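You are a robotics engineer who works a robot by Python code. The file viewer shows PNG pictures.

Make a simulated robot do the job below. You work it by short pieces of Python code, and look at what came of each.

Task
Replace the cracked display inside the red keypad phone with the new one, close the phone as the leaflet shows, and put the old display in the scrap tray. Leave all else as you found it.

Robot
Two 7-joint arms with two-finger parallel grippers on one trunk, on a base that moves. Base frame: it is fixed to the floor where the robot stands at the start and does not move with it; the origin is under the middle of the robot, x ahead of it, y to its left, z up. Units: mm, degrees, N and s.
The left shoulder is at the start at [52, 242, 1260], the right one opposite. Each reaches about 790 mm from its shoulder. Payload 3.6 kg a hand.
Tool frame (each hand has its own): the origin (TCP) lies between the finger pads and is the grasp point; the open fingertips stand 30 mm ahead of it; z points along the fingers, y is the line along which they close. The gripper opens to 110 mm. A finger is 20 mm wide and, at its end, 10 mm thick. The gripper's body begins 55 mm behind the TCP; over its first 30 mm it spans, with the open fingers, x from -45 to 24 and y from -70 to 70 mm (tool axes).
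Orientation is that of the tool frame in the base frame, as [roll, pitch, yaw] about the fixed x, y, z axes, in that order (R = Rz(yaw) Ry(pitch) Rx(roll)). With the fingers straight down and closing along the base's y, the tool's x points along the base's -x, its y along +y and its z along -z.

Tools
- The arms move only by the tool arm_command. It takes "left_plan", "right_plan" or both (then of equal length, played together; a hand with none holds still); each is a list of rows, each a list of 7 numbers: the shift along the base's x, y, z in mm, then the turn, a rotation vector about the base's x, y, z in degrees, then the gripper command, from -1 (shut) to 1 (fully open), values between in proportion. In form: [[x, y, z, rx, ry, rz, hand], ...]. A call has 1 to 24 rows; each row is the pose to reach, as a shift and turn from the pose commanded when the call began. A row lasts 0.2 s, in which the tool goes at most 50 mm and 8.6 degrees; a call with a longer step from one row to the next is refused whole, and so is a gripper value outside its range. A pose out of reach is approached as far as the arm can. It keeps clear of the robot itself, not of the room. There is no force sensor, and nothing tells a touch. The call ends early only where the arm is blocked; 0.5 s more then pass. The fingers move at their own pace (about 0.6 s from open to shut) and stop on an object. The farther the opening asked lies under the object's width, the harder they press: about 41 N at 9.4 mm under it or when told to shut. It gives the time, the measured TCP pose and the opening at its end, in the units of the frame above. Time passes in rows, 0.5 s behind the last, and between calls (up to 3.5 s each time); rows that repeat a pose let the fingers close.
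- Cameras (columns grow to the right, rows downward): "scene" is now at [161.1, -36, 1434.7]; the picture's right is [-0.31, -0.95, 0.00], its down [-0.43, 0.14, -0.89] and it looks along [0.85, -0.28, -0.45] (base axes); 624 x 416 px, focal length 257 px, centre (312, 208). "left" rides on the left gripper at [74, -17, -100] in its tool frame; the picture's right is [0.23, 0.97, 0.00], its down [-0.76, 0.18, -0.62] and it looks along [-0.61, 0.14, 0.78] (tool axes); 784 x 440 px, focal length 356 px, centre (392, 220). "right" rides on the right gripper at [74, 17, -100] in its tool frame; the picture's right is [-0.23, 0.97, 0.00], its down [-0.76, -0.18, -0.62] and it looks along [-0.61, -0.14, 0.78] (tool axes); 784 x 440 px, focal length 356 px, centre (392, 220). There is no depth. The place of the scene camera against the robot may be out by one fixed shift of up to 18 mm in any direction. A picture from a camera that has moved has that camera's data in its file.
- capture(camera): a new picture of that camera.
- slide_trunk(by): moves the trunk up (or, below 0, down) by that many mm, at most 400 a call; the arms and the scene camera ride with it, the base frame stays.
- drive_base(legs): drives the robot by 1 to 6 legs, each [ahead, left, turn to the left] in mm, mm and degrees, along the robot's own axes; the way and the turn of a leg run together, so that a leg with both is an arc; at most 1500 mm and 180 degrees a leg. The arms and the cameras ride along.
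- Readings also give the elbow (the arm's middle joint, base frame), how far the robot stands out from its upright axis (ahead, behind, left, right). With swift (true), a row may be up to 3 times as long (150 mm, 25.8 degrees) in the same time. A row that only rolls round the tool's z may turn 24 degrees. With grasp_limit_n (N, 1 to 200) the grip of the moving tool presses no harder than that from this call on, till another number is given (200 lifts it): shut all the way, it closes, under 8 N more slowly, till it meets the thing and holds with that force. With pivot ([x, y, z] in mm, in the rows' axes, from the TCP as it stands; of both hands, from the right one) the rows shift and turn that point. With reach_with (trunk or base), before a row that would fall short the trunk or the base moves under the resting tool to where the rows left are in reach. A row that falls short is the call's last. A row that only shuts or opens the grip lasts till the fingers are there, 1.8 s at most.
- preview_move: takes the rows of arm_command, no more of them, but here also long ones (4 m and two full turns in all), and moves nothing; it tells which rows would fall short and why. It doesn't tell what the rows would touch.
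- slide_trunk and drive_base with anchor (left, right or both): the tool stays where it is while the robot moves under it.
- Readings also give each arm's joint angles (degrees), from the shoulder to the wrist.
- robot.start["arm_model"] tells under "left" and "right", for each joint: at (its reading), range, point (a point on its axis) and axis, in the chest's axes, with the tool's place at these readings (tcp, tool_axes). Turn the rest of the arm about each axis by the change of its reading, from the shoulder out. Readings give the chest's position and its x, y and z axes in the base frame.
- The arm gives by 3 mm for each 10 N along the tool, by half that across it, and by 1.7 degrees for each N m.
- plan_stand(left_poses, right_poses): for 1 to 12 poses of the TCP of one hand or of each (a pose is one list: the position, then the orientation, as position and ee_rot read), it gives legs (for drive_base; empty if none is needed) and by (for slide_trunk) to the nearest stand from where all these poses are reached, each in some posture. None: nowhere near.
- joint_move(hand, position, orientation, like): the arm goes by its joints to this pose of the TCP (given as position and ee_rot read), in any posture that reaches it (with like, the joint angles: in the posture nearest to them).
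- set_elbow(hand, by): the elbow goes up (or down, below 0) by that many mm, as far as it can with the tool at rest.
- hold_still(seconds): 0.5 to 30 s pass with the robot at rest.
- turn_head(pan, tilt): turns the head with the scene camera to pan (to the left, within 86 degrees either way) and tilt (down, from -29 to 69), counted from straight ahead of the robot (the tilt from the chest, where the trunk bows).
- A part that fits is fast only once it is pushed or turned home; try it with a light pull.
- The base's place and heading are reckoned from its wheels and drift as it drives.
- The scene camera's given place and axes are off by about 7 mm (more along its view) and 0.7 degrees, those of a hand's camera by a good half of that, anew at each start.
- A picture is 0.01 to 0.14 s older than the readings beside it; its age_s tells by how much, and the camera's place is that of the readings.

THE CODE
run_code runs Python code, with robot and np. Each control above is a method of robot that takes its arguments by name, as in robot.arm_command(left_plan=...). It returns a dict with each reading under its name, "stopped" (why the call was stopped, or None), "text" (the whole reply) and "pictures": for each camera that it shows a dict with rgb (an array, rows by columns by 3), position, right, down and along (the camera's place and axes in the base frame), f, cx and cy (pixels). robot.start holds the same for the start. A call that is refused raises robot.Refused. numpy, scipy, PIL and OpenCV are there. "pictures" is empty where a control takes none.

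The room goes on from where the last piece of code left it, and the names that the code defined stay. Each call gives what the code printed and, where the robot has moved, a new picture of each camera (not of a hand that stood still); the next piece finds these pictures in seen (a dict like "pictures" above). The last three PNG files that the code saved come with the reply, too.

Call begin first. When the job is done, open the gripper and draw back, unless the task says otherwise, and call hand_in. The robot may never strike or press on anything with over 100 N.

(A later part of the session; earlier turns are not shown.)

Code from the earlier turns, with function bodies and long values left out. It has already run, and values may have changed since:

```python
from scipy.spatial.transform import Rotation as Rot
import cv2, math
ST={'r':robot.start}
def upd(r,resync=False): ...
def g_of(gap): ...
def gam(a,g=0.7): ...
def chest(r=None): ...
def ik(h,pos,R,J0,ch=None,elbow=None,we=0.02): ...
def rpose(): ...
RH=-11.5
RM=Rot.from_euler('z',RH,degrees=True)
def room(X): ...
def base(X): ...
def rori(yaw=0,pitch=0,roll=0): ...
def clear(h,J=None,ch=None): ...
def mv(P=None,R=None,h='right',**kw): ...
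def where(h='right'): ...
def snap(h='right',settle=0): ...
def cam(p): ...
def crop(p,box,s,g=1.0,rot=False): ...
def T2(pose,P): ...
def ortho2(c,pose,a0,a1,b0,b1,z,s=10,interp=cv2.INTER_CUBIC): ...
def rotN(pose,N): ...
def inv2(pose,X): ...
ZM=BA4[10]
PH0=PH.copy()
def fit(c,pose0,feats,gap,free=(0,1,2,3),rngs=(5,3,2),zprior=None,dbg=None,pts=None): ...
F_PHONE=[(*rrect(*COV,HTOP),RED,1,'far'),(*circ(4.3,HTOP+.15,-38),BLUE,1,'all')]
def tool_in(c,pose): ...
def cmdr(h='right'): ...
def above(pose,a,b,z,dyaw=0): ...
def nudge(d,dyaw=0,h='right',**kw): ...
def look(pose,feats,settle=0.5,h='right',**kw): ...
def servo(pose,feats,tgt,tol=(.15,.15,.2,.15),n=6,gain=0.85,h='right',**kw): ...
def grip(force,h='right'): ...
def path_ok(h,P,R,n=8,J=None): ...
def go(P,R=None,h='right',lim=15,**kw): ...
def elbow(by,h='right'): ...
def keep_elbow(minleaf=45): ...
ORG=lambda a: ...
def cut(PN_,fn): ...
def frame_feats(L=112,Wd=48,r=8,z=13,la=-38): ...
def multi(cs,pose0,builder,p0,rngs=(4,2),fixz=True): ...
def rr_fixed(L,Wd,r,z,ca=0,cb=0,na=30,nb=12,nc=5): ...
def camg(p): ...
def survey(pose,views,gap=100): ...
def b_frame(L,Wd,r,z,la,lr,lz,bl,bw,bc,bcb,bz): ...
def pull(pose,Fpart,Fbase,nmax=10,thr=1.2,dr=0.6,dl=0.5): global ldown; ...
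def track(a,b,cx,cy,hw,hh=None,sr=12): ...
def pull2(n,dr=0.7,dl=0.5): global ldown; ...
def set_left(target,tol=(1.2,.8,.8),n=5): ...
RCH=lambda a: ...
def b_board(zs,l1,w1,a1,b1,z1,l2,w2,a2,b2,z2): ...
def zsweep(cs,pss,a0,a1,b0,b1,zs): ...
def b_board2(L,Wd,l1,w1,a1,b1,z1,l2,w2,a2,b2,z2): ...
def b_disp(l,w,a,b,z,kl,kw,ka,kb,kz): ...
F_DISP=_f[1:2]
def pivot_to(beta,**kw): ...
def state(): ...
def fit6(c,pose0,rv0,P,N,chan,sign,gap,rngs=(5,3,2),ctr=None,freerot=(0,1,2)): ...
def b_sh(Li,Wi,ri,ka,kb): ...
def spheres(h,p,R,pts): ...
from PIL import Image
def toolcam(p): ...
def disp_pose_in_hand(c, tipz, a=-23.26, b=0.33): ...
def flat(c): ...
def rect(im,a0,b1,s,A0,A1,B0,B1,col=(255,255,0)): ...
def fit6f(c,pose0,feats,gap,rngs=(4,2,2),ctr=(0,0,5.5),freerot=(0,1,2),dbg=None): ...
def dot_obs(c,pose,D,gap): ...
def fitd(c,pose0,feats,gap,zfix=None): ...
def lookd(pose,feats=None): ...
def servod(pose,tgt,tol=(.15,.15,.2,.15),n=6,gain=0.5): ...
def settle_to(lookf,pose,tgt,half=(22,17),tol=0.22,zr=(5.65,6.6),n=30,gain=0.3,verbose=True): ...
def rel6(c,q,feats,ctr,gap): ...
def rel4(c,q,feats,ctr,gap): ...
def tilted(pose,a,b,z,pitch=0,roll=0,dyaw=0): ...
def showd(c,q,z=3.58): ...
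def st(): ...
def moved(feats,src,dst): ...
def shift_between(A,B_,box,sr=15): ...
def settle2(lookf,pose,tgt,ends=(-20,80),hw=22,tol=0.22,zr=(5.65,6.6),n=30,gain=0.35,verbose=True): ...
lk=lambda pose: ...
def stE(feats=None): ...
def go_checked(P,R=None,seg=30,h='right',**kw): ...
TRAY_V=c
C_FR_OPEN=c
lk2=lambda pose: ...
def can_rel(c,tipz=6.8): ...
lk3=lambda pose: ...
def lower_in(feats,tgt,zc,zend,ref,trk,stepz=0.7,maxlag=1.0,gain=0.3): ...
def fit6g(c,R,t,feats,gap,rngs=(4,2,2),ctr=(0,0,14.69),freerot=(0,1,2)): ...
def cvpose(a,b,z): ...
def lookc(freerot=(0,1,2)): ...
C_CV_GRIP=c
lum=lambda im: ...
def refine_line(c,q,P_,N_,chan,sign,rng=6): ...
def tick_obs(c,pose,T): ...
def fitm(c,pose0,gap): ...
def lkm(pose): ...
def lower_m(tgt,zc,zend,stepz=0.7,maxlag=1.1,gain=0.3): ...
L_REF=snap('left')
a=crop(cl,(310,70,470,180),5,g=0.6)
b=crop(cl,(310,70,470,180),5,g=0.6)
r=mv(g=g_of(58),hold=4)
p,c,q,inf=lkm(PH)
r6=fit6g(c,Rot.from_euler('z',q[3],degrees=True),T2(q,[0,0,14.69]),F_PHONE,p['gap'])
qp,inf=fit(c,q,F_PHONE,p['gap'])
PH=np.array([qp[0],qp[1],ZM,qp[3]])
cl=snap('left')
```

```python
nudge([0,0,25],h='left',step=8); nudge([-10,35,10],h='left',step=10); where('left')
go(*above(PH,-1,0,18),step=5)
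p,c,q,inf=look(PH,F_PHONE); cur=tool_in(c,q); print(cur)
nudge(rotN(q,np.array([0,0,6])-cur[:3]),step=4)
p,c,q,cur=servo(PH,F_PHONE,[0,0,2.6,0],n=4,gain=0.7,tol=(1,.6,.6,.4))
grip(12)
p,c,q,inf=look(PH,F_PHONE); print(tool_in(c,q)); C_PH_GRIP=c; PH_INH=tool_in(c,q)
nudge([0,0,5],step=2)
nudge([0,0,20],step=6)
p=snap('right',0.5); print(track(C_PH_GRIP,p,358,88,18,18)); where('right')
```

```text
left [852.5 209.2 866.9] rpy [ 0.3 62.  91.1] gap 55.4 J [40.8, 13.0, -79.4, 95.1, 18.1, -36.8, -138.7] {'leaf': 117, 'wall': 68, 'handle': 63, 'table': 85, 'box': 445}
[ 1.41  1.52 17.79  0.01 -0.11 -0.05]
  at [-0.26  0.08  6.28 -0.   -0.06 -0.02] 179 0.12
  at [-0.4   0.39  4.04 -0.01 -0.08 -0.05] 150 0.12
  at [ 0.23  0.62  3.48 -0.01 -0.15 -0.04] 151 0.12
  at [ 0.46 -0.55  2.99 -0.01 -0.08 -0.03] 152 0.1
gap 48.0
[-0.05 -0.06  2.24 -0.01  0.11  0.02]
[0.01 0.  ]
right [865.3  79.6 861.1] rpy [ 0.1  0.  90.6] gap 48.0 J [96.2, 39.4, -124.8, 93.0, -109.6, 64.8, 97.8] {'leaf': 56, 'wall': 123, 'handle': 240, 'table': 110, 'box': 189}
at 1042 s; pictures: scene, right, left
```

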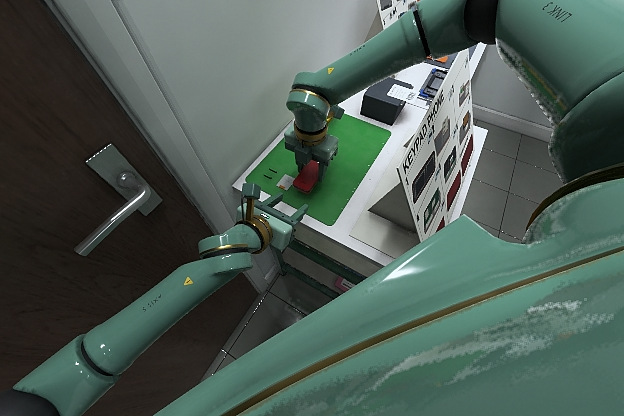

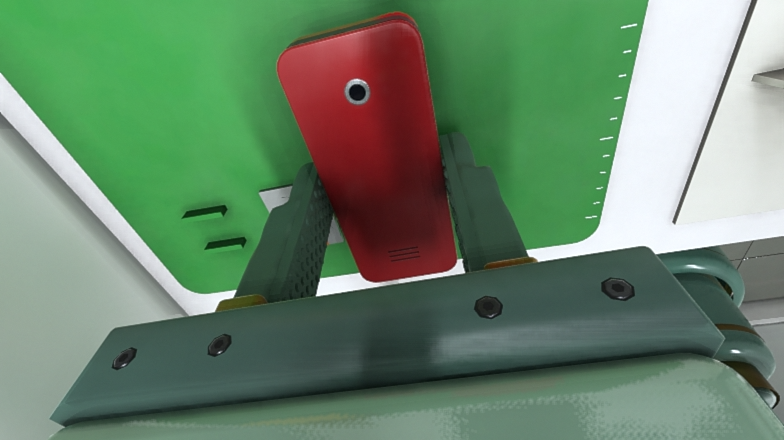

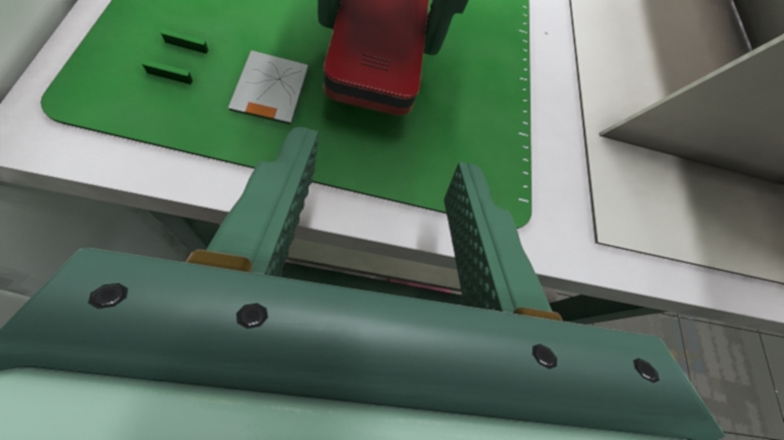

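```python
go([866,55,862],rori(90.6),step=8)
for y in [135,180]:
    keep_elbow(); go([866,55,862],rori(y),astep=5); where('right')
cl=snap('left',0.5); Image.fromarray(crop(cl,(270,0,500,110),6,g=0.6)).save('l.png')
for y in [225,268.75]:
    keep_elbow(); go([862,30,862],rori(y),astep=5); where('right')
elbow(40)
go_checked(*above(PH0,0,0,24),step=8,seg=35,lim=10); where('right')
p=snap('right',0.5); print(track(C_PH_GRIP,p,358,88,18,18))
```

```text
right [864.8  56.8 862.1] rpy [ -0.2   0.  135. ] gap 48.0 J [96.9, 40.8, -125.7, 90.6, -107.0, 63.9, 49.1] {'leaf': 54, 'wall': 113, 'handle': 255, 'table': 110, 'box': 179}
right [864.4  56.9 862.2] rpy [ -0.4  -0.2 179.8] gap 48.0 J [96.7, 40.5, -125.7, 90.1, -106.6, 64.2, 3.7] {'leaf': 55, 'wall': 79, 'handle': 263, 'table': 110, 'box': 202}
right [859.8  31.8 860.7] rpy [  -0.3   -0.  -135. ] gap 48.0 J [96.1, 42.3, -125.4, 87.2, -105.3, 64.3, -46.5] {'leaf': 51, 'wall': 93, 'handle': 259, 'table': 109, 'box': 166}
right [860.7  32.3 861.4] rpy [ -0.4  -0.1 -91. ] gap 48.0 J [96.7, 42.3, -125.5, 87.4, -105.1, 64.6, -90.5] {'leaf': 51, 'wall': 128, 'handle': 240, 'table': 111, 'box': 187}
right [859.5  31.7 861. ] rpy [ -0.3   0.  -91.3] gap 48.0 J [105.3, 35.0, -142.9, 86.7, -88.9, 51.2, -88.7] {'leaf': 75, 'wall': 128, 'handle': 241, 'table': 109, 'box': 185}
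elbow [ 654.3    9.5 1256.8]
right [822.8 -16.3 856.6] rpy [ -0.3   0.1 -91.3] gap 48.0 J [99.4, 47.8, -131.8, 86.4, -100.3, 59.8, -97.3] {'leaf': 33, 'wall': 165, 'handle': 300, 'table': 105, 'box': 137}
[0.01 0.32]
at 1057 s; pictures: scene, right, l.png
```

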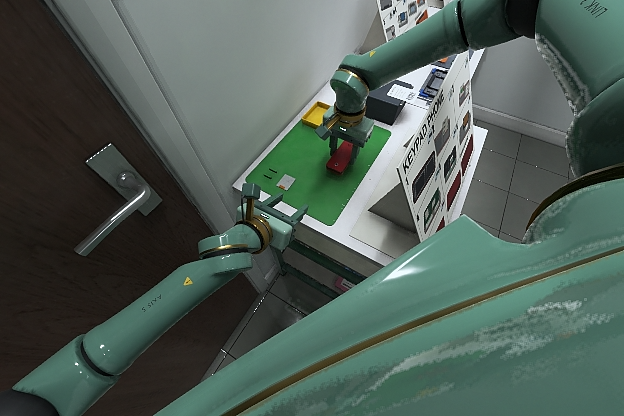

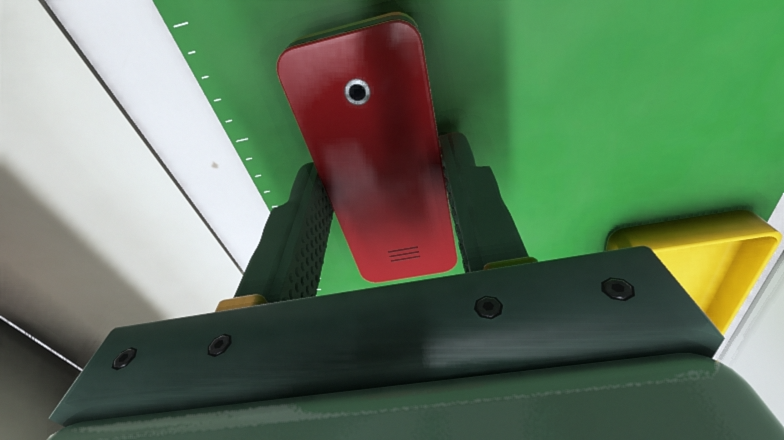

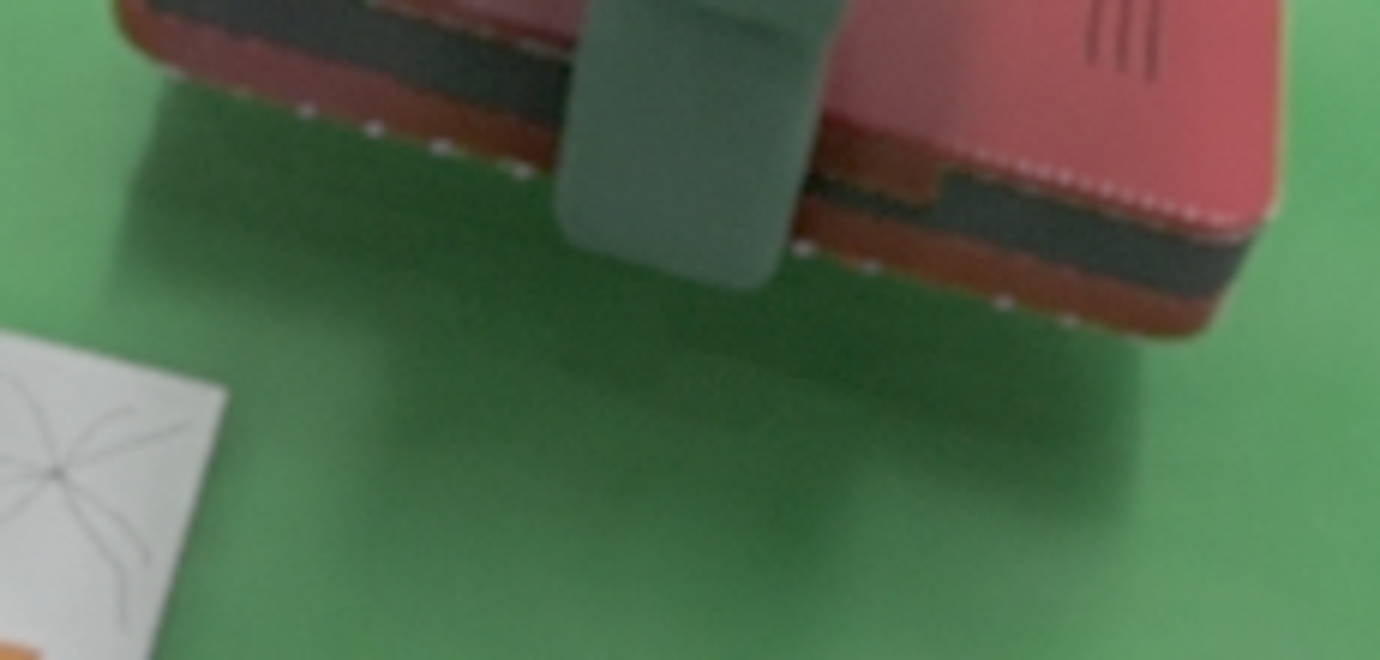

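```python
elbow(40)
go(*above(PH0,0,0,6),step=5,lim=8)
go(*above(PH0,0,0,1.9),step=1.5,lim=8)
where('right')
r=mv(g=g_of(60),hold=5); print(r['right_finger_gap'])
nudge([0,0,10],step=4); nudge([3,0,20],step=8)
p,c,q,inf=look(PH0,F_PHONE); print(q,inf)
r6=fit6g(c,Rot.from_euler('z',q[3],degrees=True),T2(q,[0,0,14.69]),F_PHONE,p['gap']); print(r6['t'],r6['R'].as_euler('xyz',degrees=True),r6['n'])
where('right')
# tray from the earlier picture
im=ortho2(TRAY_V,[0,0,ZM,0],925,1045,-205,-75,20,s=7).copy()
for x in range(930,1045,10): cv2.line(im,((x-925)*7,0),((x-925)*7,12),(255,0,0),1); cv2.putText(im,str(x),((x-925)*7-14,26),0,0.4,(255,0,0))
for y in range(-200,-75,10): cv2.line(im,(0,(-75-y)*7),(12,(-75-y)*7),(255,0,0),1); cv2.putText(im,str(y),(14,(-75-y)*7+4),0,0.4,(255,0,0))
Image.fromarray(im).save('o.png')
```

```text
right [822.5 -16.6 856.1] rpy [ -0.3   0.  -91.3] gap 48.0 J [105.8, 41.9, -145.4, 85.9, -87.7, 49.9, -96.6] {'leaf': 48, 'wall': 166, 'handle': 300, 'table': 105, 'box': 137}
elbow [ 620.2   -6.3 1255. ]
right [821.2 -15.5 835.4] rpy [ -0.3   0.  -91.3] gap 48.0 J [97.2, 45.6, -133.7, 83.7, -97.9, 55.7, -96.7] {'leaf': 22, 'wall': 167, 'handle': 302, 'table': 83, 'box': 136}
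59.8
[822.03 -15.33 803.23 -91.23] {'n': 190, 'rms': 0.11, 'sd': array([0.03, 0.1 , 0.11, 0.04])}
[822.04 -15.43 817.83] [ -0.32   0.07 -91.24] 190
right [825.1 -15.9 865.2] rpy [ -0.3   0.  -91.3] gap 59.8 J [97.3, 50.1, -125.6, 87.2, -104.8, 65.1, -98.7] {'leaf': 32, 'wall': 164, 'handle': 299, 'table': 115, 'box': 140}
at 1064 s; pictures: scene, right, o.png
```

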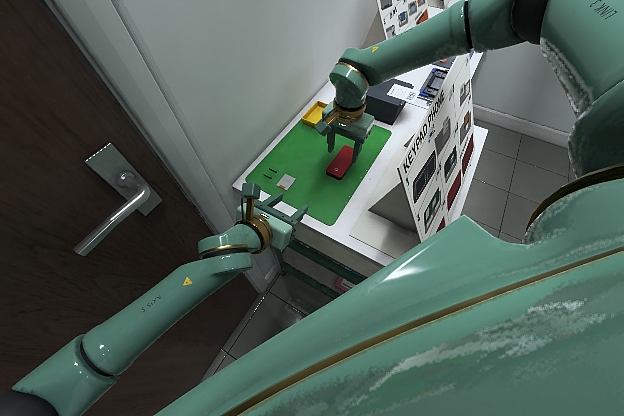

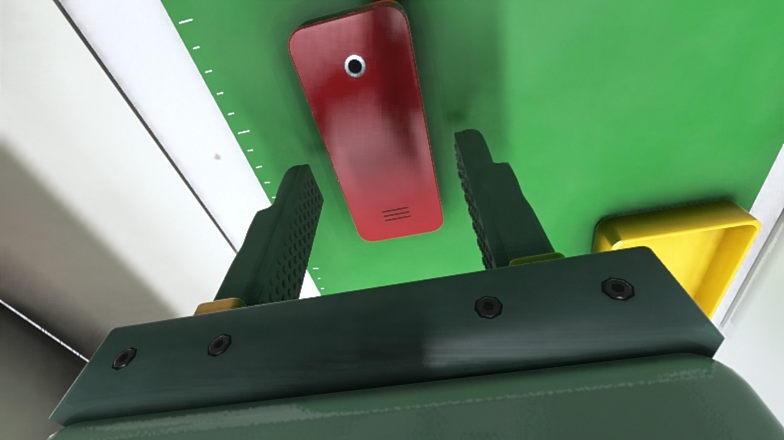

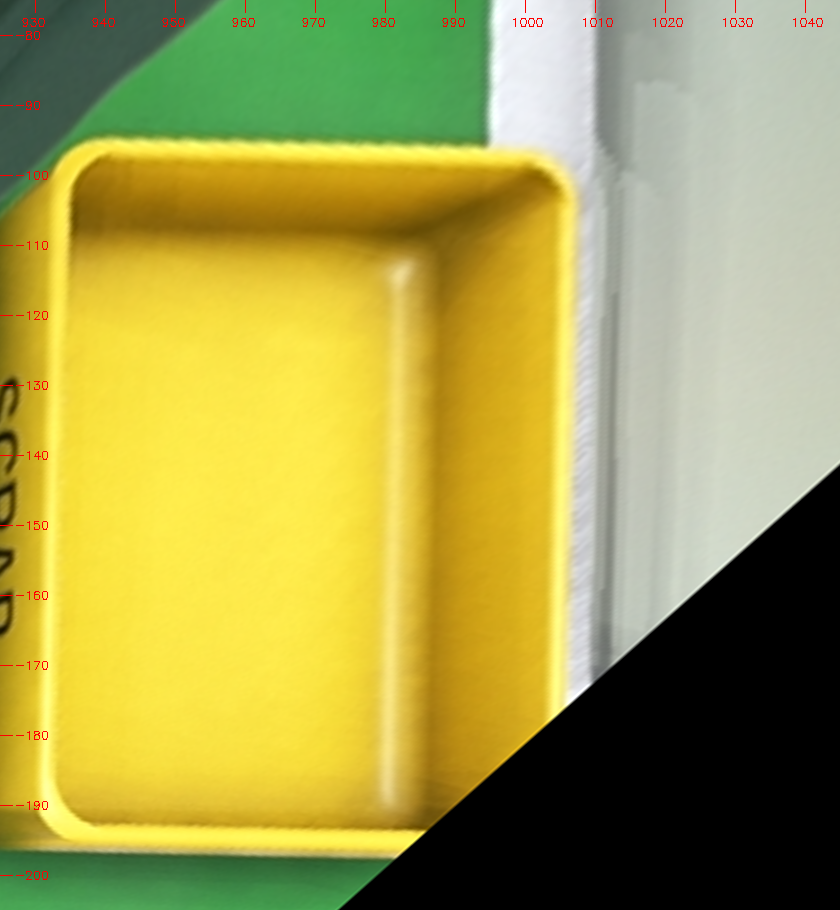

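```python
ims=[]
for z in (14,18,22):
    row=[]
    for cc in (TRAY_V,c,C_FR_OPEN):
        im=ortho2(cc,[0,0,ZM,0],925,1025,-135,-85,z,s=5).copy()
        for x in range(930,1025,10): cv2.line(im,((x-925)*5,0),((x-925)*5,250),(255,0,0),1)
        for y in (-90,-100,-110): cv2.line(im,(0,(-85-y)*5),(500,(-85-y)*5),(0,0,255),1)
        row.append(im)
    ims.append(np.hstack(row))
Image.fromarray(np.vstack(ims)).save('o.png')
for y in (-125,-135):
  for pit in (0,10,20,30,40):
    P_,R_=tilted([0,0,ZM,90],y,-968,4,pit)
    print(y,pit,P_,path_ok('right',P_,R_))
```

```text
-125 0 [ 968.   -125.    837.46] (np.float64(32.14212459867977), {'leaf': 10, 'wall': 40, 'handle': 308, 'table': 90, 'box': 52}, array([  78.61,   17.04, -109.11,   11.13,  -90.49,   74.08,   34.4 ]))
-125 10 [ 968.   -119.79  837.  ] (np.float64(18.771568610308396), {'leaf': 12, 'wall': 38, 'handle': 298, 'table': 81, 'box': 66}, array([  77.47,   14.59, -103.56,   11.13, -104.85,   70.84,   42.19]))
-125 20 [ 968.   -114.74  835.65] (np.float64(7.658392039012712), {'leaf': 8, 'wall': 28, 'handle': 283, 'table': 70, 'box': 79}, array([  75.73,   11.9 ,  -97.46,   11.13, -121.6 ,   68.47,   51.17]))
-125 30 [ 968.   -110.    833.44] (np.float64(0.0051097322568648155), {'leaf': -5, 'wall': 21, 'handle': 278, 'table': 56, 'box': 91}, array([  74.11,   11.24,  -96.62,   15.73, -136.87,   67.94,   63.71]))
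-125 40 [ 968.   -105.72  830.44] (np.float64(0.0011418587845366198), {'leaf': -21, 'wall': 21, 'handle': 276, 'table': 42, 'box': 98}, array([  71.59,   14.31,  -93.74,   27.55, -158.09,   73.14,   77.2 ]))
-135 0 [ 968.   -135.    837.46] (np.float64(36.1993708608367), {'leaf': 9, 'wall': 40, 'handle': 309, 'table': 90, 'box': 50}, array([  78.71,   17.69, -109.52,   11.13,  -89.66,   73.24,   34.01]))
-135 10 [ 968.   -129.79  837.  ] (np.float64(22.680232792906605), {'leaf': 11, 'wall': 41, 'handle': 302, 'table': 81, 'box': 59}, array([  77.6 ,   15.29, -104.45,   11.13, -103.42,   69.85,   41.75]))
-135 20 [ 968.   -124.74  835.65] (np.float64(11.365352251996358), {'leaf': 7, 'wall': 32, 'handle': 287, 'table': 70, 'box': 71}, array([  75.87,   12.68,  -98.34,   11.13, -120.04,   67.35,   50.72]))
-135 30 [ 968.   -120.    833.44] (np.float64(3.1151390647503194), {'leaf': -5, 'wall': 24, 'handle': 271, 'table': 57, 'box': 84}, array([  73.15,    9.93,  -88.06,   11.14, -142.67,   66.38,   60.31]))
-135 40 [ 968.   -115.72  830.44] (np.float64(0.0027690893180156006), {'leaf': -24, 'wall': 21, 'handle': 274, 'table': 42, 'box': 94}, array([  71.14,   11.38,  -91.26,   19.66, -156.92,   69.19,   74.15]))
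at 1064 s; pictures: o.png
```

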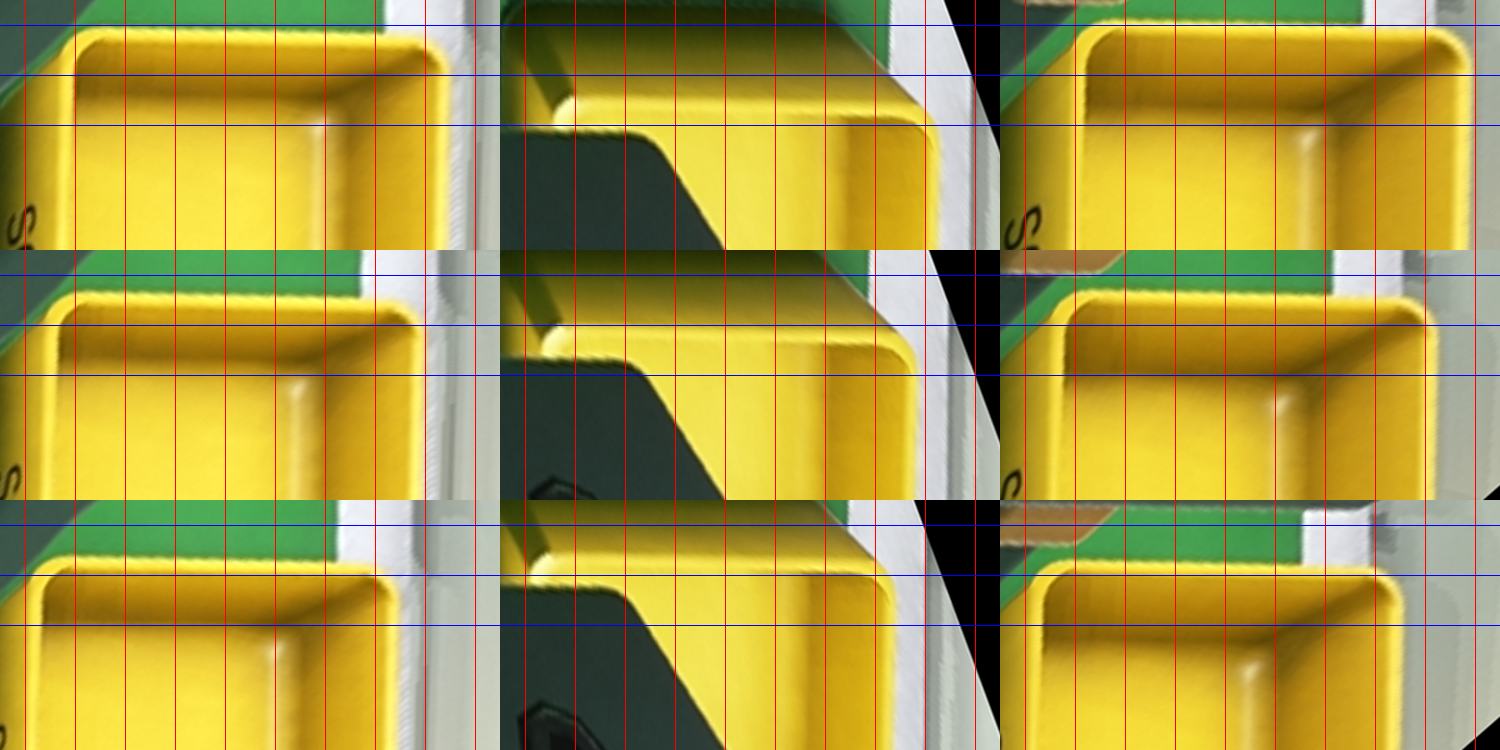

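```python
b0,B0=rpose(); r=ST['r']; ch0=(np.array(r['chest position']),np.array(r['chest axes']))
def ch_after(turn,dx=0,dy=0):
    Z=Rot.from_euler('z',turn,degrees=True); return (b0+Z.apply(ch0[0]-b0)+RM.apply([dx,dy,0]),Z.as_matrix()@ch0[1])
print(clear('right'),clear('right',None,ch0))
Jr=np.array(r['right_joint angles']); Jl=np.array(r['left_joint angles'])
for turn,dx,dy in ((15,0,0),(20,0,0),(15,20,-15)):
    ch=ch_after(turn,dx,dy); print('turn',turn,dx,dy,'left',clear('left',Jl,ch),'right',clear('right',Jr,ch))
    for nm,(P_,R_) in dict(tray=tilted([0,0,ZM,90],-135,-968,4,0),tray_up=tilted([0,0,ZM,90],-135,-968,40,0),old=tilted([0,0,ZM,90],115,-922,1,0)).items():
        J,e,pts=ik('right',base(P_),R_,np.array([92,25,-125,50,-90,65,60.]),ch); print('   ',nm,round(e,1),J.round(0),clear('right',J,ch))
```

```text
{'leaf': 32, 'wall': 164, 'handle': 299, 'table': 115, 'box': 140} {'leaf': 226, 'wall': -199, 'handle': 145, 'table': 414, 'box': 607}
turn 15 0 0 left {'leaf': 485, 'wall': 165, 'handle': 293, 'table': 540, 'box': 889} right {'leaf': 286, 'wall': -143, 'handle': 164, 'table': 440, 'box': 663}
    tray 32.6 [-63.  55. -93.  52. -69. -63. 169.] {'leaf': 180, 'wall': -9, 'handle': 118, 'table': 78, 'box': 61}
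    tray_up 31.3 [-63.  59. -99.  57. -63. -69. 169.] {'leaf': 187, 'wall': -25, 'handle': 120, 'table': 111, 'box': 84}
    old 0.0 [  -9.   76. -139.  108.  -48.  -69.  147.] {'leaf': 157, 'wall': -119, 'handle': 89, 'table': 82, 'box': 215}
turn 20 0 0 left {'leaf': 477, 'wall': 189, 'handle': 326, 'table': 530, 'box': 878} right {'leaf': 306, 'wall': -140, 'handle': 163, 'table': 451, 'box': 684}
    tray 40.9 [-63.  48. -98.  48. -61. -64. 169.] {'leaf': 177, 'wall': -5, 'handle': 100, 'table': 76, 'box': 68}
    tray_up 39.4 [ -63.   52. -104.   54.  -56.  -70.  169.] {'leaf': 184, 'wall': -21, 'handle': 102, 'table': 108, 'box': 93}
    old 0.0 [ -25.   70. -127.  103.  -46.  -75.  153.] {'leaf': 157, 'wall': -118, 'handle': 60, 'table': 82, 'box': 215}
turn 15 20 -15 left {'leaf': 463, 'wall': 145, 'handle': 272, 'table': 526, 'box': 869} right {'leaf': 285, 'wall': -163, 'handle': 161, 'table': 434, 'box': 650}
    tray 25.3 [-63.  55. -93.  54. -68. -65. 169.] {'leaf': 185, 'wall': -29, 'handle': 120, 'table': 79, 'box': 58}
    tray_up 24.6 [-63.  59. -99.  60. -63. -71. 169.] {'leaf': 192, 'wall': -45, 'handle': 122, 'table': 113, 'box': 79}
    old 0.0 [ -10.   75. -137.  112.  -44.  -71.  142.] {'leaf': 157, 'wall': -138, 'handle': 94, 'table': 82, 'box': 215}
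at 1064 s; pictures: none, as the robot has not moved
```

```python
ch0=chest()
print(clear('right'),clear('right',None,ch0))
for turn,dx,dy in ((15,0,0),(20,0,0),(15,20,-15)):
    ch=ch_after(turn,dx,dy); print('turn',turn,dx,dy,'left',clear('left',Jl,ch),'right',clear('right',Jr,ch))
    for nm,(P_,R_) in dict(tray=tilted([0,0,ZM,90],-135,-968,4,0),tray_up=tilted([0,0,ZM,90],-135,-968,40,0),old=tilted([0,0,ZM,90],115,-922,1,0)).items():
        J,e,pts=ik('right',base(P_),R_,np.array([92,25,-125,50,-90,65,60.]),ch); print('   ',nm,round(e,1),J.round(0),clear('right',J,ch))
```

```text
{'leaf': 32, 'wall': 164, 'handle': 299, 'table': 115, 'box': 140} {'leaf': 32, 'wall': 164, 'handle': 299, 'table': 115, 'box': 140}
turn 15 0 0 left {'leaf': 207, 'wall': 82, 'handle': 35, 'table': 147, 'box': 517} right {'leaf': 91, 'wall': 27, 'handle': 180, 'table': 115, 'box': 218}
    tray 4.2 [  76.   35. -120.   11.  -73.   78.   28.] {'leaf': 34, 'wall': 24, 'handle': 298, 'table': 86, 'box': 50}
    tray_up 0.0 [  84.   41. -120.   25.  -80.   78.   34.] {'leaf': 56, 'wall': 21, 'handle': 337, 'table': 121, 'box': 64}
    old 0.0 [  94.   50. -128.   97. -113.   60.  110.] {'leaf': 79, 'wall': 67, 'handle': 191, 'table': 82, 'box': 215}
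turn 20 0 0 left {'leaf': 237, 'wall': 69, 'handle': 22, 'table': 171, 'box': 544} right {'leaf': 93, 'wall': -13, 'handle': 143, 'table': 115, 'box': 258}
    tray 0.0 [  79.   48. -118.   28.  -77.   72.   36.] {'leaf': 51, 'wall': 21, 'handle': 328, 'table': 85, 'box': 49}
    tray_up 0.0 [  88.   54. -123.   39.  -80.   73.   41.] {'leaf': 71, 'wall': 21, 'handle': 349, 'table': 121, 'box': 64}
    old 0.0 [  94.   58. -128.  101. -117.   60.  113.] {'leaf': 81, 'wall': 67, 'handle': 191, 'table': 82, 'box': 215}
turn 15 20 -15 left {'leaf': 213, 'wall': 62, 'handle': 18, 'table': 133, 'box': 502} right {'leaf': 92, 'wall': 7, 'handle': 193, 'table': 115, 'box': 207}
    tray 0.0 [  83.   46. -121.   38.  -80.   69.   44.] {'leaf': 56, 'wall': 21, 'handle': 350, 'table': 85, 'box': 49}
    tray_up 0.0 [  91.   50. -125.   46.  -83.   71.   47.] {'leaf': 75, 'wall': 21, 'handle': 364, 'table': 121, 'box': 64}
    old 0.0 [  93.   52. -126.  102. -119.   62.  115.] {'leaf': 79, 'wall': 67, 'handle': 191, 'table': 82, 'box': 215}
at 1064 s; pictures: none, as the robot has not moved
```

```python
go(cmdr('left')+[-60,50,40],h='left',step=12); where('left')
nudge([8,0,35],step=8)
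go([850,30,905],rori(268.75),step=10)
for y in [225,180,135,90,70]:
    keep_elbow(); go([850,30,905],rori(y),astep=6)
elbow(30)
go([800,30,905],rori(70),step=10); where('right')
r=ST['r']; b0,B0=rpose(); ch0=chest(); Jr=np.array(r['right_joint angles']); Jl=np.array(r['left_joint angles'])
for t in (0,5,10,15,20,23): print(t,clear('left',Jl,ch_after(t)),clear('right',Jr,ch_after(t)))
```

```text
left [791.2 258.7 907. ] rpy [ 0.2 62.  91.1] gap 55.4 J [32.7, 17.3, -78.3, 114.9, 15.2, -53.3, -133.3] {'leaf': 126, 'wall': 91, 'handle': 114, 'table': 150, 'box': 498}
right [847.3  31.6 905.7] rpy [  -0.3   -0.2 -135. ] gap 59.8 J [112.7, 39.6, -142.8, 94.4, -91.7, 56.4, -44.7] {'leaf': 87, 'wall': 106, 'handle': 261, 'table': 153, 'box': 180}
elbow [ 631.7    2.  1281.5]
right [848.2  32.4 904.9] rpy [ -0.1  -0.2 134.9] gap 59.8 J [111.1, 41.3, -139.8, 94.6, -94.8, 58.5, 45.6] {'leaf': 86, 'wall': 131, 'handle': 283, 'table': 154, 'box': 179}
elbow [ 625.2   -4.  1276.6]
right [846.8  33.1 904.5] rpy [-0.3  0.1 69.8] gap 59.8 J [109.1, 44.1, -134.7, 95.7, -100.1, 62.9, 110.7] {'leaf': 78, 'wall': 134, 'handle': 297, 'table': 153, 'box': 179}
elbow [ 614.3  -12.  1262.8]
right [797.7  32.5 904.5] rpy [-0.3  0.1 69.8] gap 59.8 J [107.4, 54.8, -131.1, 105.4, -111.0, 67.3, 112.6] {'leaf': 44, 'wall': 184, 'handle': 320, 'table': 152, 'box': 178}
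0 {'leaf': 124, 'wall': 92, 'handle': 114, 'table': 150, 'box': 497} {'leaf': 44, 'wall': 184, 'handle': 320, 'table': 152, 'box': 178}
5 {'leaf': 147, 'wall': 109, 'handle': 122, 'table': 163, 'box': 514} {'leaf': 70, 'wall': 143, 'handle': 280, 'table': 152, 'box': 193}
10 {'leaf': 171, 'wall': 127, 'handle': 111, 'table': 178, 'box': 532} {'leaf': 94, 'wall': 105, 'handle': 241, 'table': 152, 'box': 212}
15 {'leaf': 195, 'wall': 148, 'handle': 99, 'table': 194, 'box': 552} {'leaf': 111, 'wall': 70, 'handle': 202, 'table': 152, 'box': 236}
20 {'leaf': 220, 'wall': 142, 'handle': 89, 'table': 212, 'box': 573} {'leaf': 107, 'wall': 38, 'handle': 164, 'table': 152, 'box': 266}
23 {'leaf': 234, 'wall': 136, 'handle': 85, 'table': 223, 'box': 586} {'leaf': 105, 'wall': 18, 'handle': 141, 'table': 152, 'box': 289}
at 1083 s; pictures: scene, right, left
```

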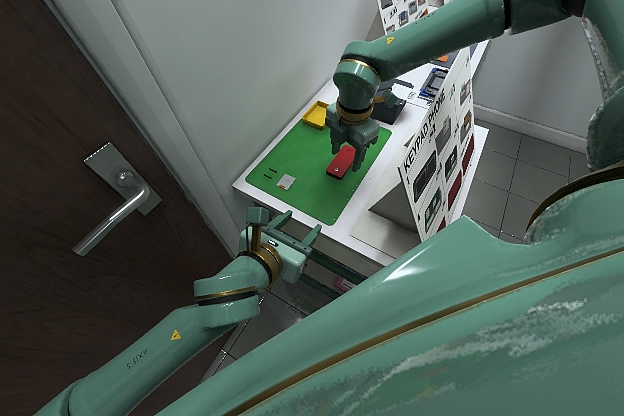

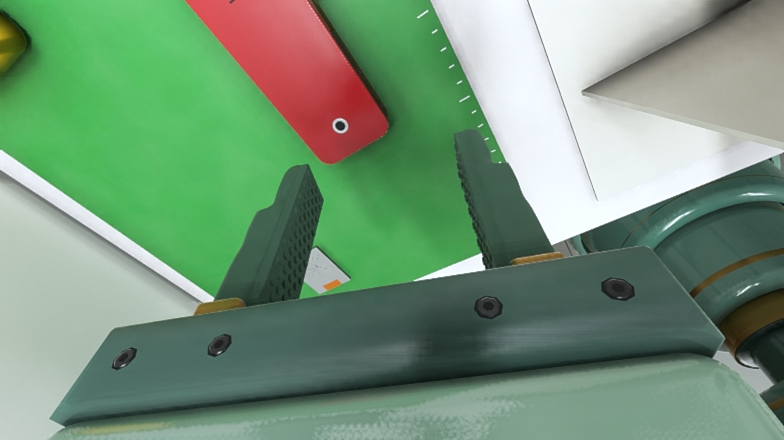

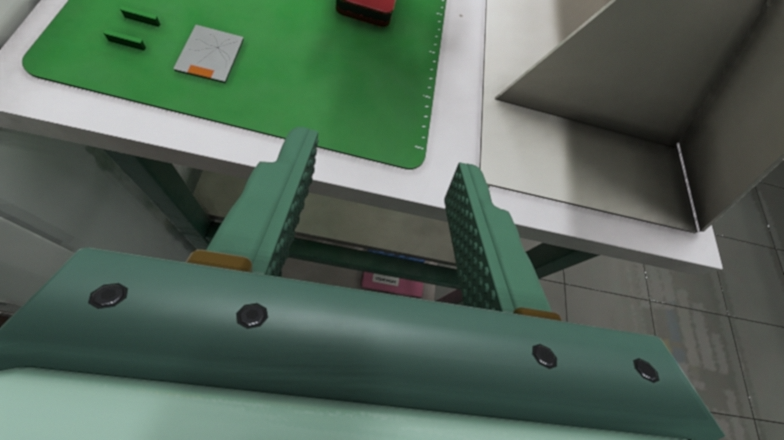

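```python
for k in range(2):
    r=upd(robot.drive_base(legs=[[0,0,10]]),True); b,B=rpose(); print('stand',room(b),r['robot x, y, heading'][2]-RH,r['stopped']); where('right'); where('left')
    if r['stopped']: break
upd(robot.turn_head(pan=-50,tilt=58))
print(cmdr('right'),cmdr('left'))
```

```text
stand [563.2 521.9   0. ] -18.3 None
right [881.2  80.4 904.4] rpy [-0.3  0.1 79.9] gap 59.8 J [107.4, 54.7, -131.1, 105.3, -110.9, 67.4, 112.6] {'leaf': 94, 'wall': 105, 'handle': 242, 'table': 151, 'box': 211}
left [835.2 302.7 906.4] rpy [  0.1  62.  101.3] gap 55.4 J [32.7, 17.2, -78.0, 115.3, 15.7, -53.9, -133.6] {'leaf': 170, 'wall': 128, 'handle': 111, 'table': 176, 'box': 531}
stand [560.9 525.4   0. ] -8.100000000000001 None
right [953.2 142.7 902.9] rpy [-0.   0.2 89.9] gap 59.8 J [107.4, 54.6, -131.1, 105.3, -110.8, 67.4, 112.6] {'leaf': 106, 'wall': 36, 'handle': 161, 'table': 152, 'box': 269}
left [868.9 354.8 908. ] rpy [  0.3  62.  111.3] gap 55.4 J [32.6, 17.3, -78.0, 115.4, 15.7, -53.8, -133.6] {'leaf': 222, 'wall': 141, 'handle': 89, 'table': 213, 'box': 575}
[953.19 142.7  902.9 ] [868.92 354.76 908.  ]
at 1086 s; pictures: scene, right, left
```

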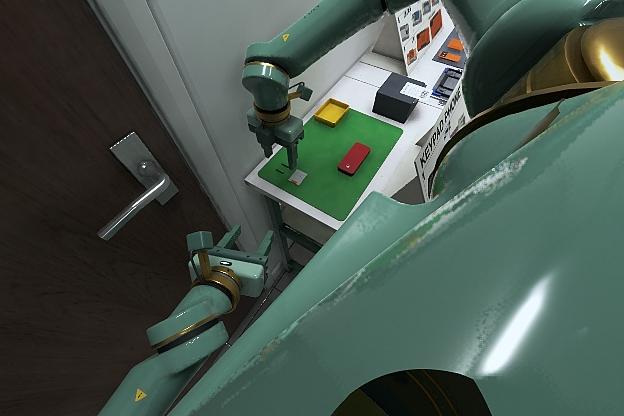

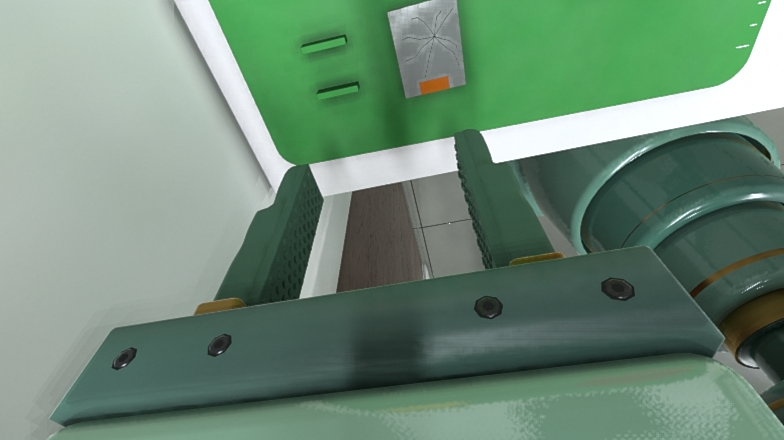

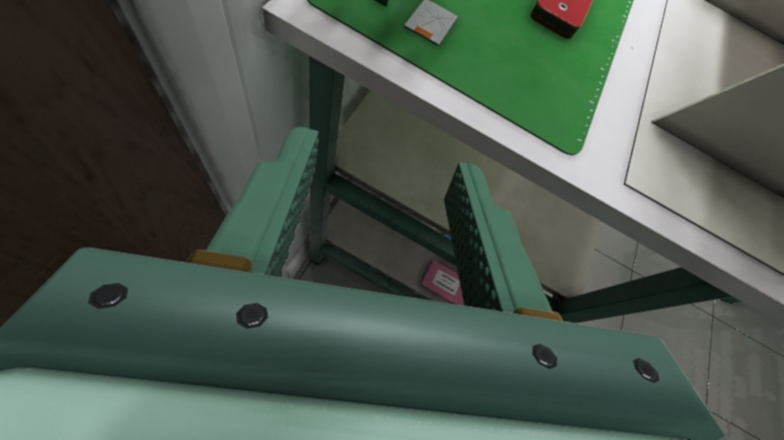

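```python
mv(g=g_of(43),hold=2)
OD=np.array([922.5,138.3,802.4,90.2])
go_checked(*above(OD,-25,0,32),step=8,seg=35)
where('right')
p,c,q,inf=look(OD,F_DISP,rngs=(14,8,5,3,2)); cur=tool_in(c,q); print(q,inf,cur)
im=gam(ortho2(c,q,-55,10,-27,27,3.58,s=10),0.8).copy(); rect(im,-55,27,10,-45.3,-1.2,-16.75,17.4); Image.fromarray(im).save('o.png')
```

```text
right [921.9 113.4 865.2] rpy [ 0.1 -0.1 90.3] gap 43.1 J [95.5, 62.0, -123.3, 104.8, -118.4, 67.5, 108.8] {'leaf': 83, 'wall': 68, 'handle': 193, 'table': 114, 'box': 223}
[923.74 141.09 801.93  90.51] {'n': 48, 'rms': 0.12, 'sd': array([0.11, 0.18, 0.38, 0.2 ])} [-27.26   1.92  33.67  -0.17   0.1   -0.09]
at 1092 s; pictures: scene, right, o.png
```

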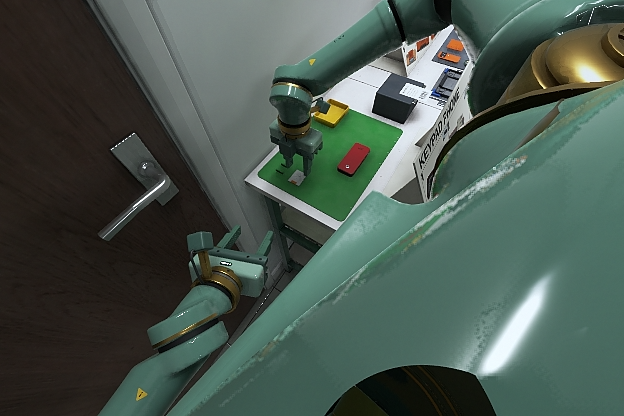

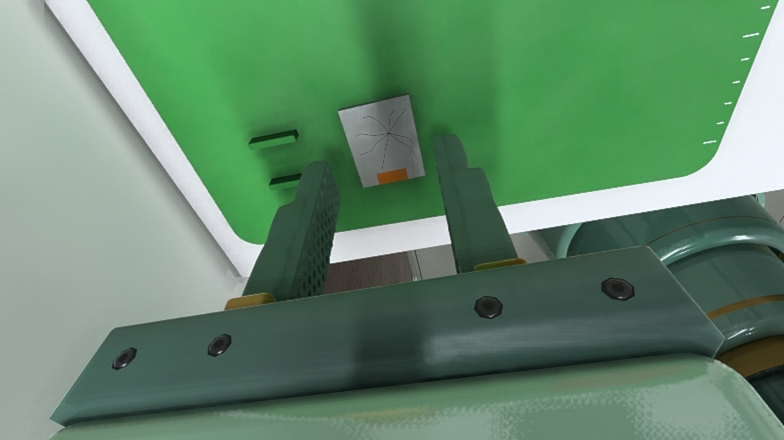

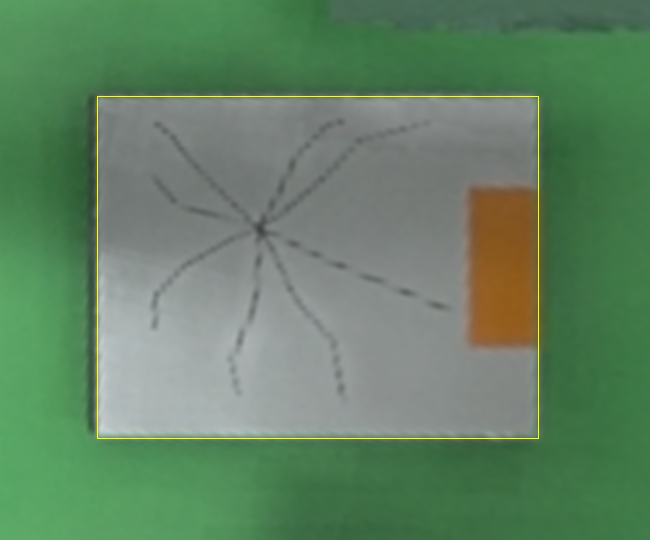

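```python
OD=np.array(q)
mv(g=g_of(40),hold=3)
nudge(rotN(q,np.array([-23.26,0.33,12])-cur[:3]),0.15,step=6)
p,c,q,cur=servo(OD,F_DISP,[-23.26,0.33,9,0],n=2,gain=0.8,tol=(.6,.4,1,.3))
nudge([0,0,5-cur[2]],step=2)
p,c,q,cur=servo(OD,F_DISP,[-23.26,0.33,1.7,0],n=8,gain=0.6,tol=(.8,.45,.35,.35))
where('right')
grip(7)
p,c,q,inf=look(OD,F_DISP); print(q,inf,tool_in(c,q)); C_OD_GRIP=c
nudge([0,0,4],step=2)
c1=snap('right',0.5); print(track(C_OD_GRIP,c1,383,160,22,26))
nudge([0,0,30],step=6)
c1=snap('right',0.5); print(track(C_OD_GRIP,c1,383,160,22,26))
```

```text
at [-22.96  -0.16  11.21  -0.1   -0.28  -0.34] 47 0.14
  at [-22.97   0.79   9.37  -0.13  -0.31  -0.33] 48 0.13
  at [-23.45   0.05   5.65  -0.1   -0.32  -0.26] 48 0.12
  at [-22.78   0.25   3.2   -0.16  -0.3   -0.31] 48 0.13
  at [-23.62   0.44   2.25  -0.18  -0.3   -0.32] 48 0.13
  at [-22.79   0.65   1.64   0.33  -0.24  -0.41] 45 0.12
right [923.2 116.3 833.7] rpy [-0.3 -0.4 90.8] gap 40.0 J [90.1, 59.5, -122.5, 101.3, -119.1, 62.7, 110.7] {'leaf': 70, 'wall': 67, 'handle': 190, 'table': 82, 'box': 217}
gap 33.5
[922.89 139.73 802.8   90.85] {'n': 27, 'rms': 0.12, 'sd': array([0.18, 0.21, 0.4 , 0.25])} [-23.06   0.32   1.5   -0.02  -0.16  -0.42]
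[-0.01 -0.01]
[-0.01 -0.01]
at 1106 s; pictures: scene, right
```

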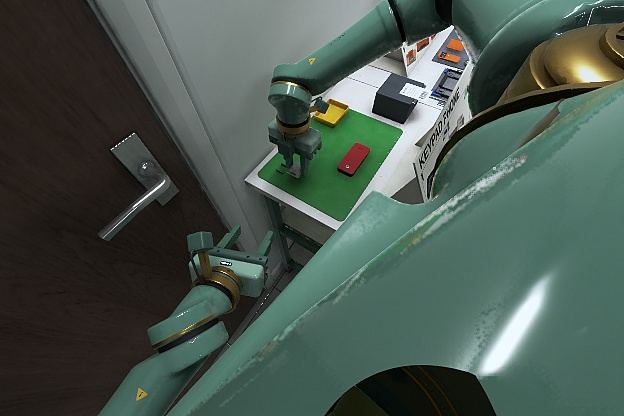

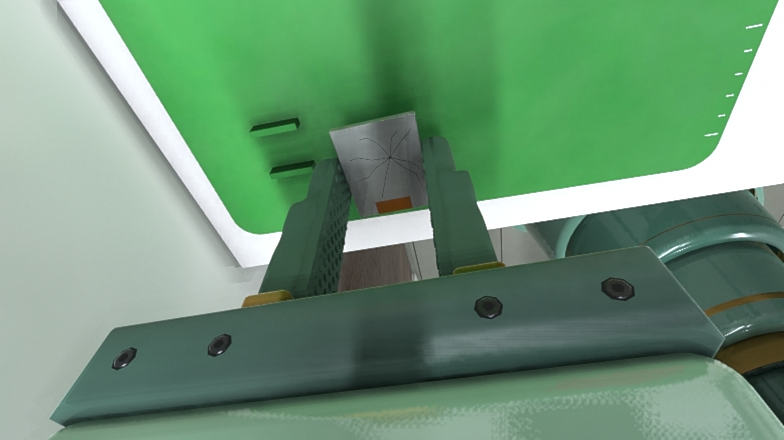

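```python
go([925,60,882],rori(90),step=10)
keep_elbow()
go_checked(np.array([925,-20,882.]),rori(0),step=10,seg=30,astep=5)
where('right')
keep_elbow()
for y in (-135,-142,-146):
    print(y,path_ok('right',np.array([968,y,882.]),rori(0)),path_ok('right',np.array([968,y,837.]),rori(0)))
go_checked(np.array([945,-90,882.]),rori(0),step=10,seg=30)
where('right')
p=snap('right',0.5); c=cam(p); print(track(C_OD_GRIP,p,383,160,22,26))
def trayview(c,z=21.5):
    im=ortho2(c,[0,0,ZM,0],915,1025,-210,-80,z,s=6).copy()
    for x in range(920,1025,10): cv2.line(im,((x-915)*6,0),((x-915)*6,12),(255,0,0),1); cv2.putText(im,str(x),((x-915)*6-14,26),0,0.4,(255,0,0))
    for y in range(-200,-80,10): cv2.line(im,(0,(-80-y)*6),(12,(-80-y)*6),(255,0,0),1); cv2.putText(im,str(y),(14,(-80-y)*6+4),0,0.4,(255,0,0))
    cv2.rectangle(im,((934-915)*6,int((-80+98.5)*6)),((1002-915)*6,(-80+194)*6),(0,0,255),1)
    return im
Image.fromarray(trayview(c)).save('o.png')
```

```text
right [925.1  59.8 883.5] rpy [-0.1 -0.1 89.9] gap 33.5 J [114.0, 61.0, -145.0, 100.4, -103.2, 58.1, 100.7] {'leaf': 110, 'wall': 64, 'handle': 246, 'table': 130, 'box': 180}
elbow [ 713.2  -12.1 1256.9]
right [924.2 -20.9 883.3] rpy [0.  0.1 0. ] gap 33.5 J [97.8, 70.8, -120.9, 88.0, -108.0, 71.1, 168.7] {'leaf': 75, 'wall': 67, 'handle': 317, 'table': 131, 'box': 135}
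right [924.2 -20.6 883.6] rpy [0.  0.2 0.1] gap 33.5 J [113.6, 64.2, -146.1, 87.5, -94.1, 59.0, 171.1] {'leaf': 110, 'wall': 67, 'handle': 316, 'table': 130, 'box': 135}
elbow [ 694.8  -18.2 1250.9]
-135 (np.float64(0.0003223451577032467), {'leaf': 80, 'wall': 23, 'handle': 331, 'table': 130, 'box': 74}, array([  93.82,   52.98, -134.13,   41.67,  -72.64,   70.71,  131.37])) (np.float64(0.0008071527454907116), {'leaf': 54, 'wall': 23, 'handle': 327, 'table': 85, 'box': 55}, array([  82.42,   47.49, -129.5 ,   29.24,  -66.99,   69.78,  125.72]))
-142 (np.float64(0.00041679533528787523), {'leaf': 76, 'wall': 23, 'handle': 332, 'table': 130, 'box': 72}, array([  92.19,   52.  , -133.43,   37.86,  -71.47,   72.12,  128.42])) (np.float64(0.0017318607664872513), {'leaf': 48, 'wall': 23, 'handle': 317, 'table': 85, 'box': 53}, array([  79.57,   45.12, -128.29,   21.92,  -65.45,   73.  ,  120.8 ]))
-146 (np.float64(0.0004970481855322658), {'leaf': 74, 'wall': 23, 'handle': 333, 'table': 130, 'box': 71}, array([  91.15,   51.33, -133.  ,   35.4 ,  -70.77,   73.07,  126.58])) (np.float64(0.0742843350705609), {'leaf': 39, 'wall': 23, 'handle': 298, 'table': 85, 'box': 52}, array([  75.63,   41.31, -126.86,   11.49,  -63.86,   77.79,  114.54]))
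right [944.7 -89.9 882.5] rpy [-0.4 -0.1 -0.2] gap 33.5 J [97.4, 64.2, -126.4, 66.8, -92.9, 68.1, 151.4] {'leaf': 82, 'wall': 48, 'handle': 373, 'table': 130, 'box': 82}
[ 12 -12]
at 1118 s; pictures: scene, right, o.png
```

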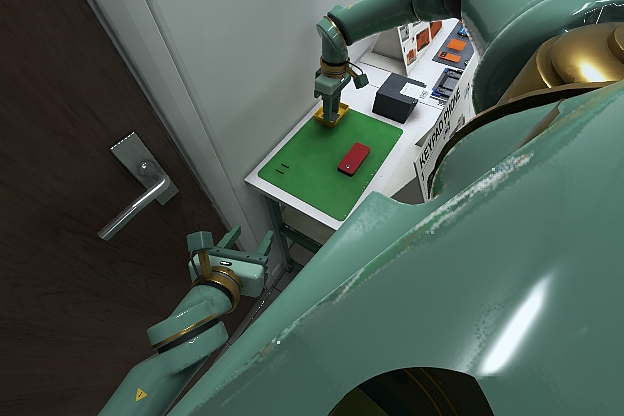

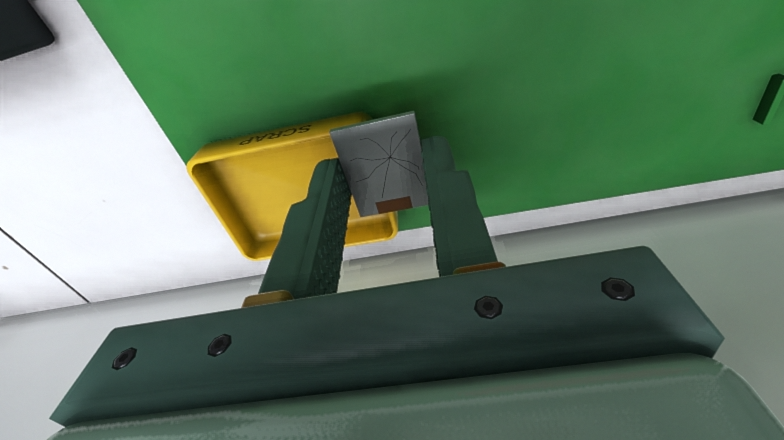

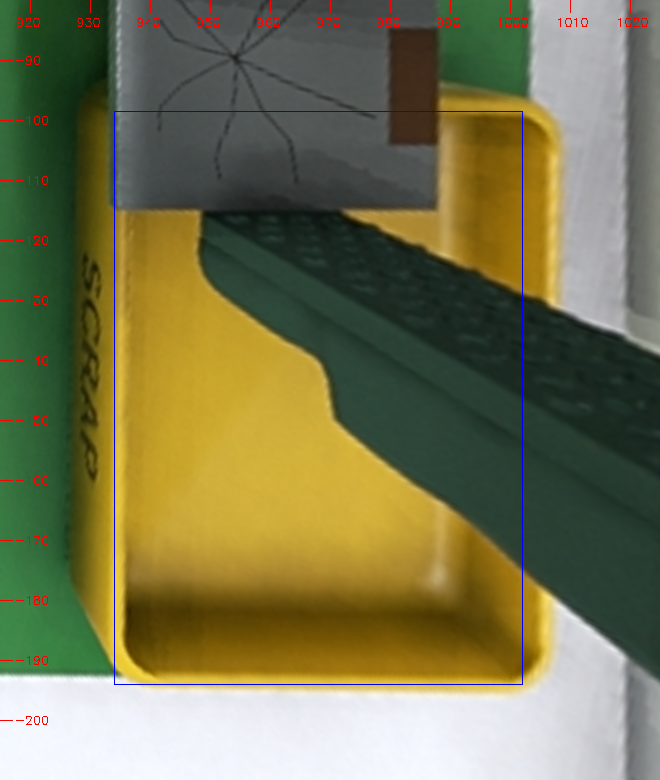

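```python
keep_elbow()
go_checked(np.array([966,-140,882.]),rori(0),step=6,seg=30)
elbow(40)
go(np.array([966.5,-141,862.]),rori(0),step=5)
where('right')
p=snap('right',0.5); c=cam(p); a=trayview(c)
print(room(ST['r']['right_position']),c['t'])
Image.fromarray(a).save('o.png')
```

```text
right [ 966.6 -140.6  882.9] rpy [-0.3 -0.2 -0.3] gap 33.5 J [95.3, 51.4, -142.0, 40.5, -64.3, 68.2, 129.5] {'leaf': 86, 'wall': 26, 'handle': 349, 'table': 132, 'box': 73}
elbow [ 759.    13.3 1208.5]
right [ 966.5 -140.   863.1] rpy [-0.3 -0.1 -0.3] gap 33.5 J [87.3, 51.1, -129.9, 35.4, -71.4, 70.2, 128.6] {'leaf': 70, 'wall': 25, 'handle': 342, 'table': 111, 'box': 60}
[ 967.  -141.5  862.1] [ 966.83 -140.52  862.39]
at 1124 s; pictures: scene, right, o.png
```

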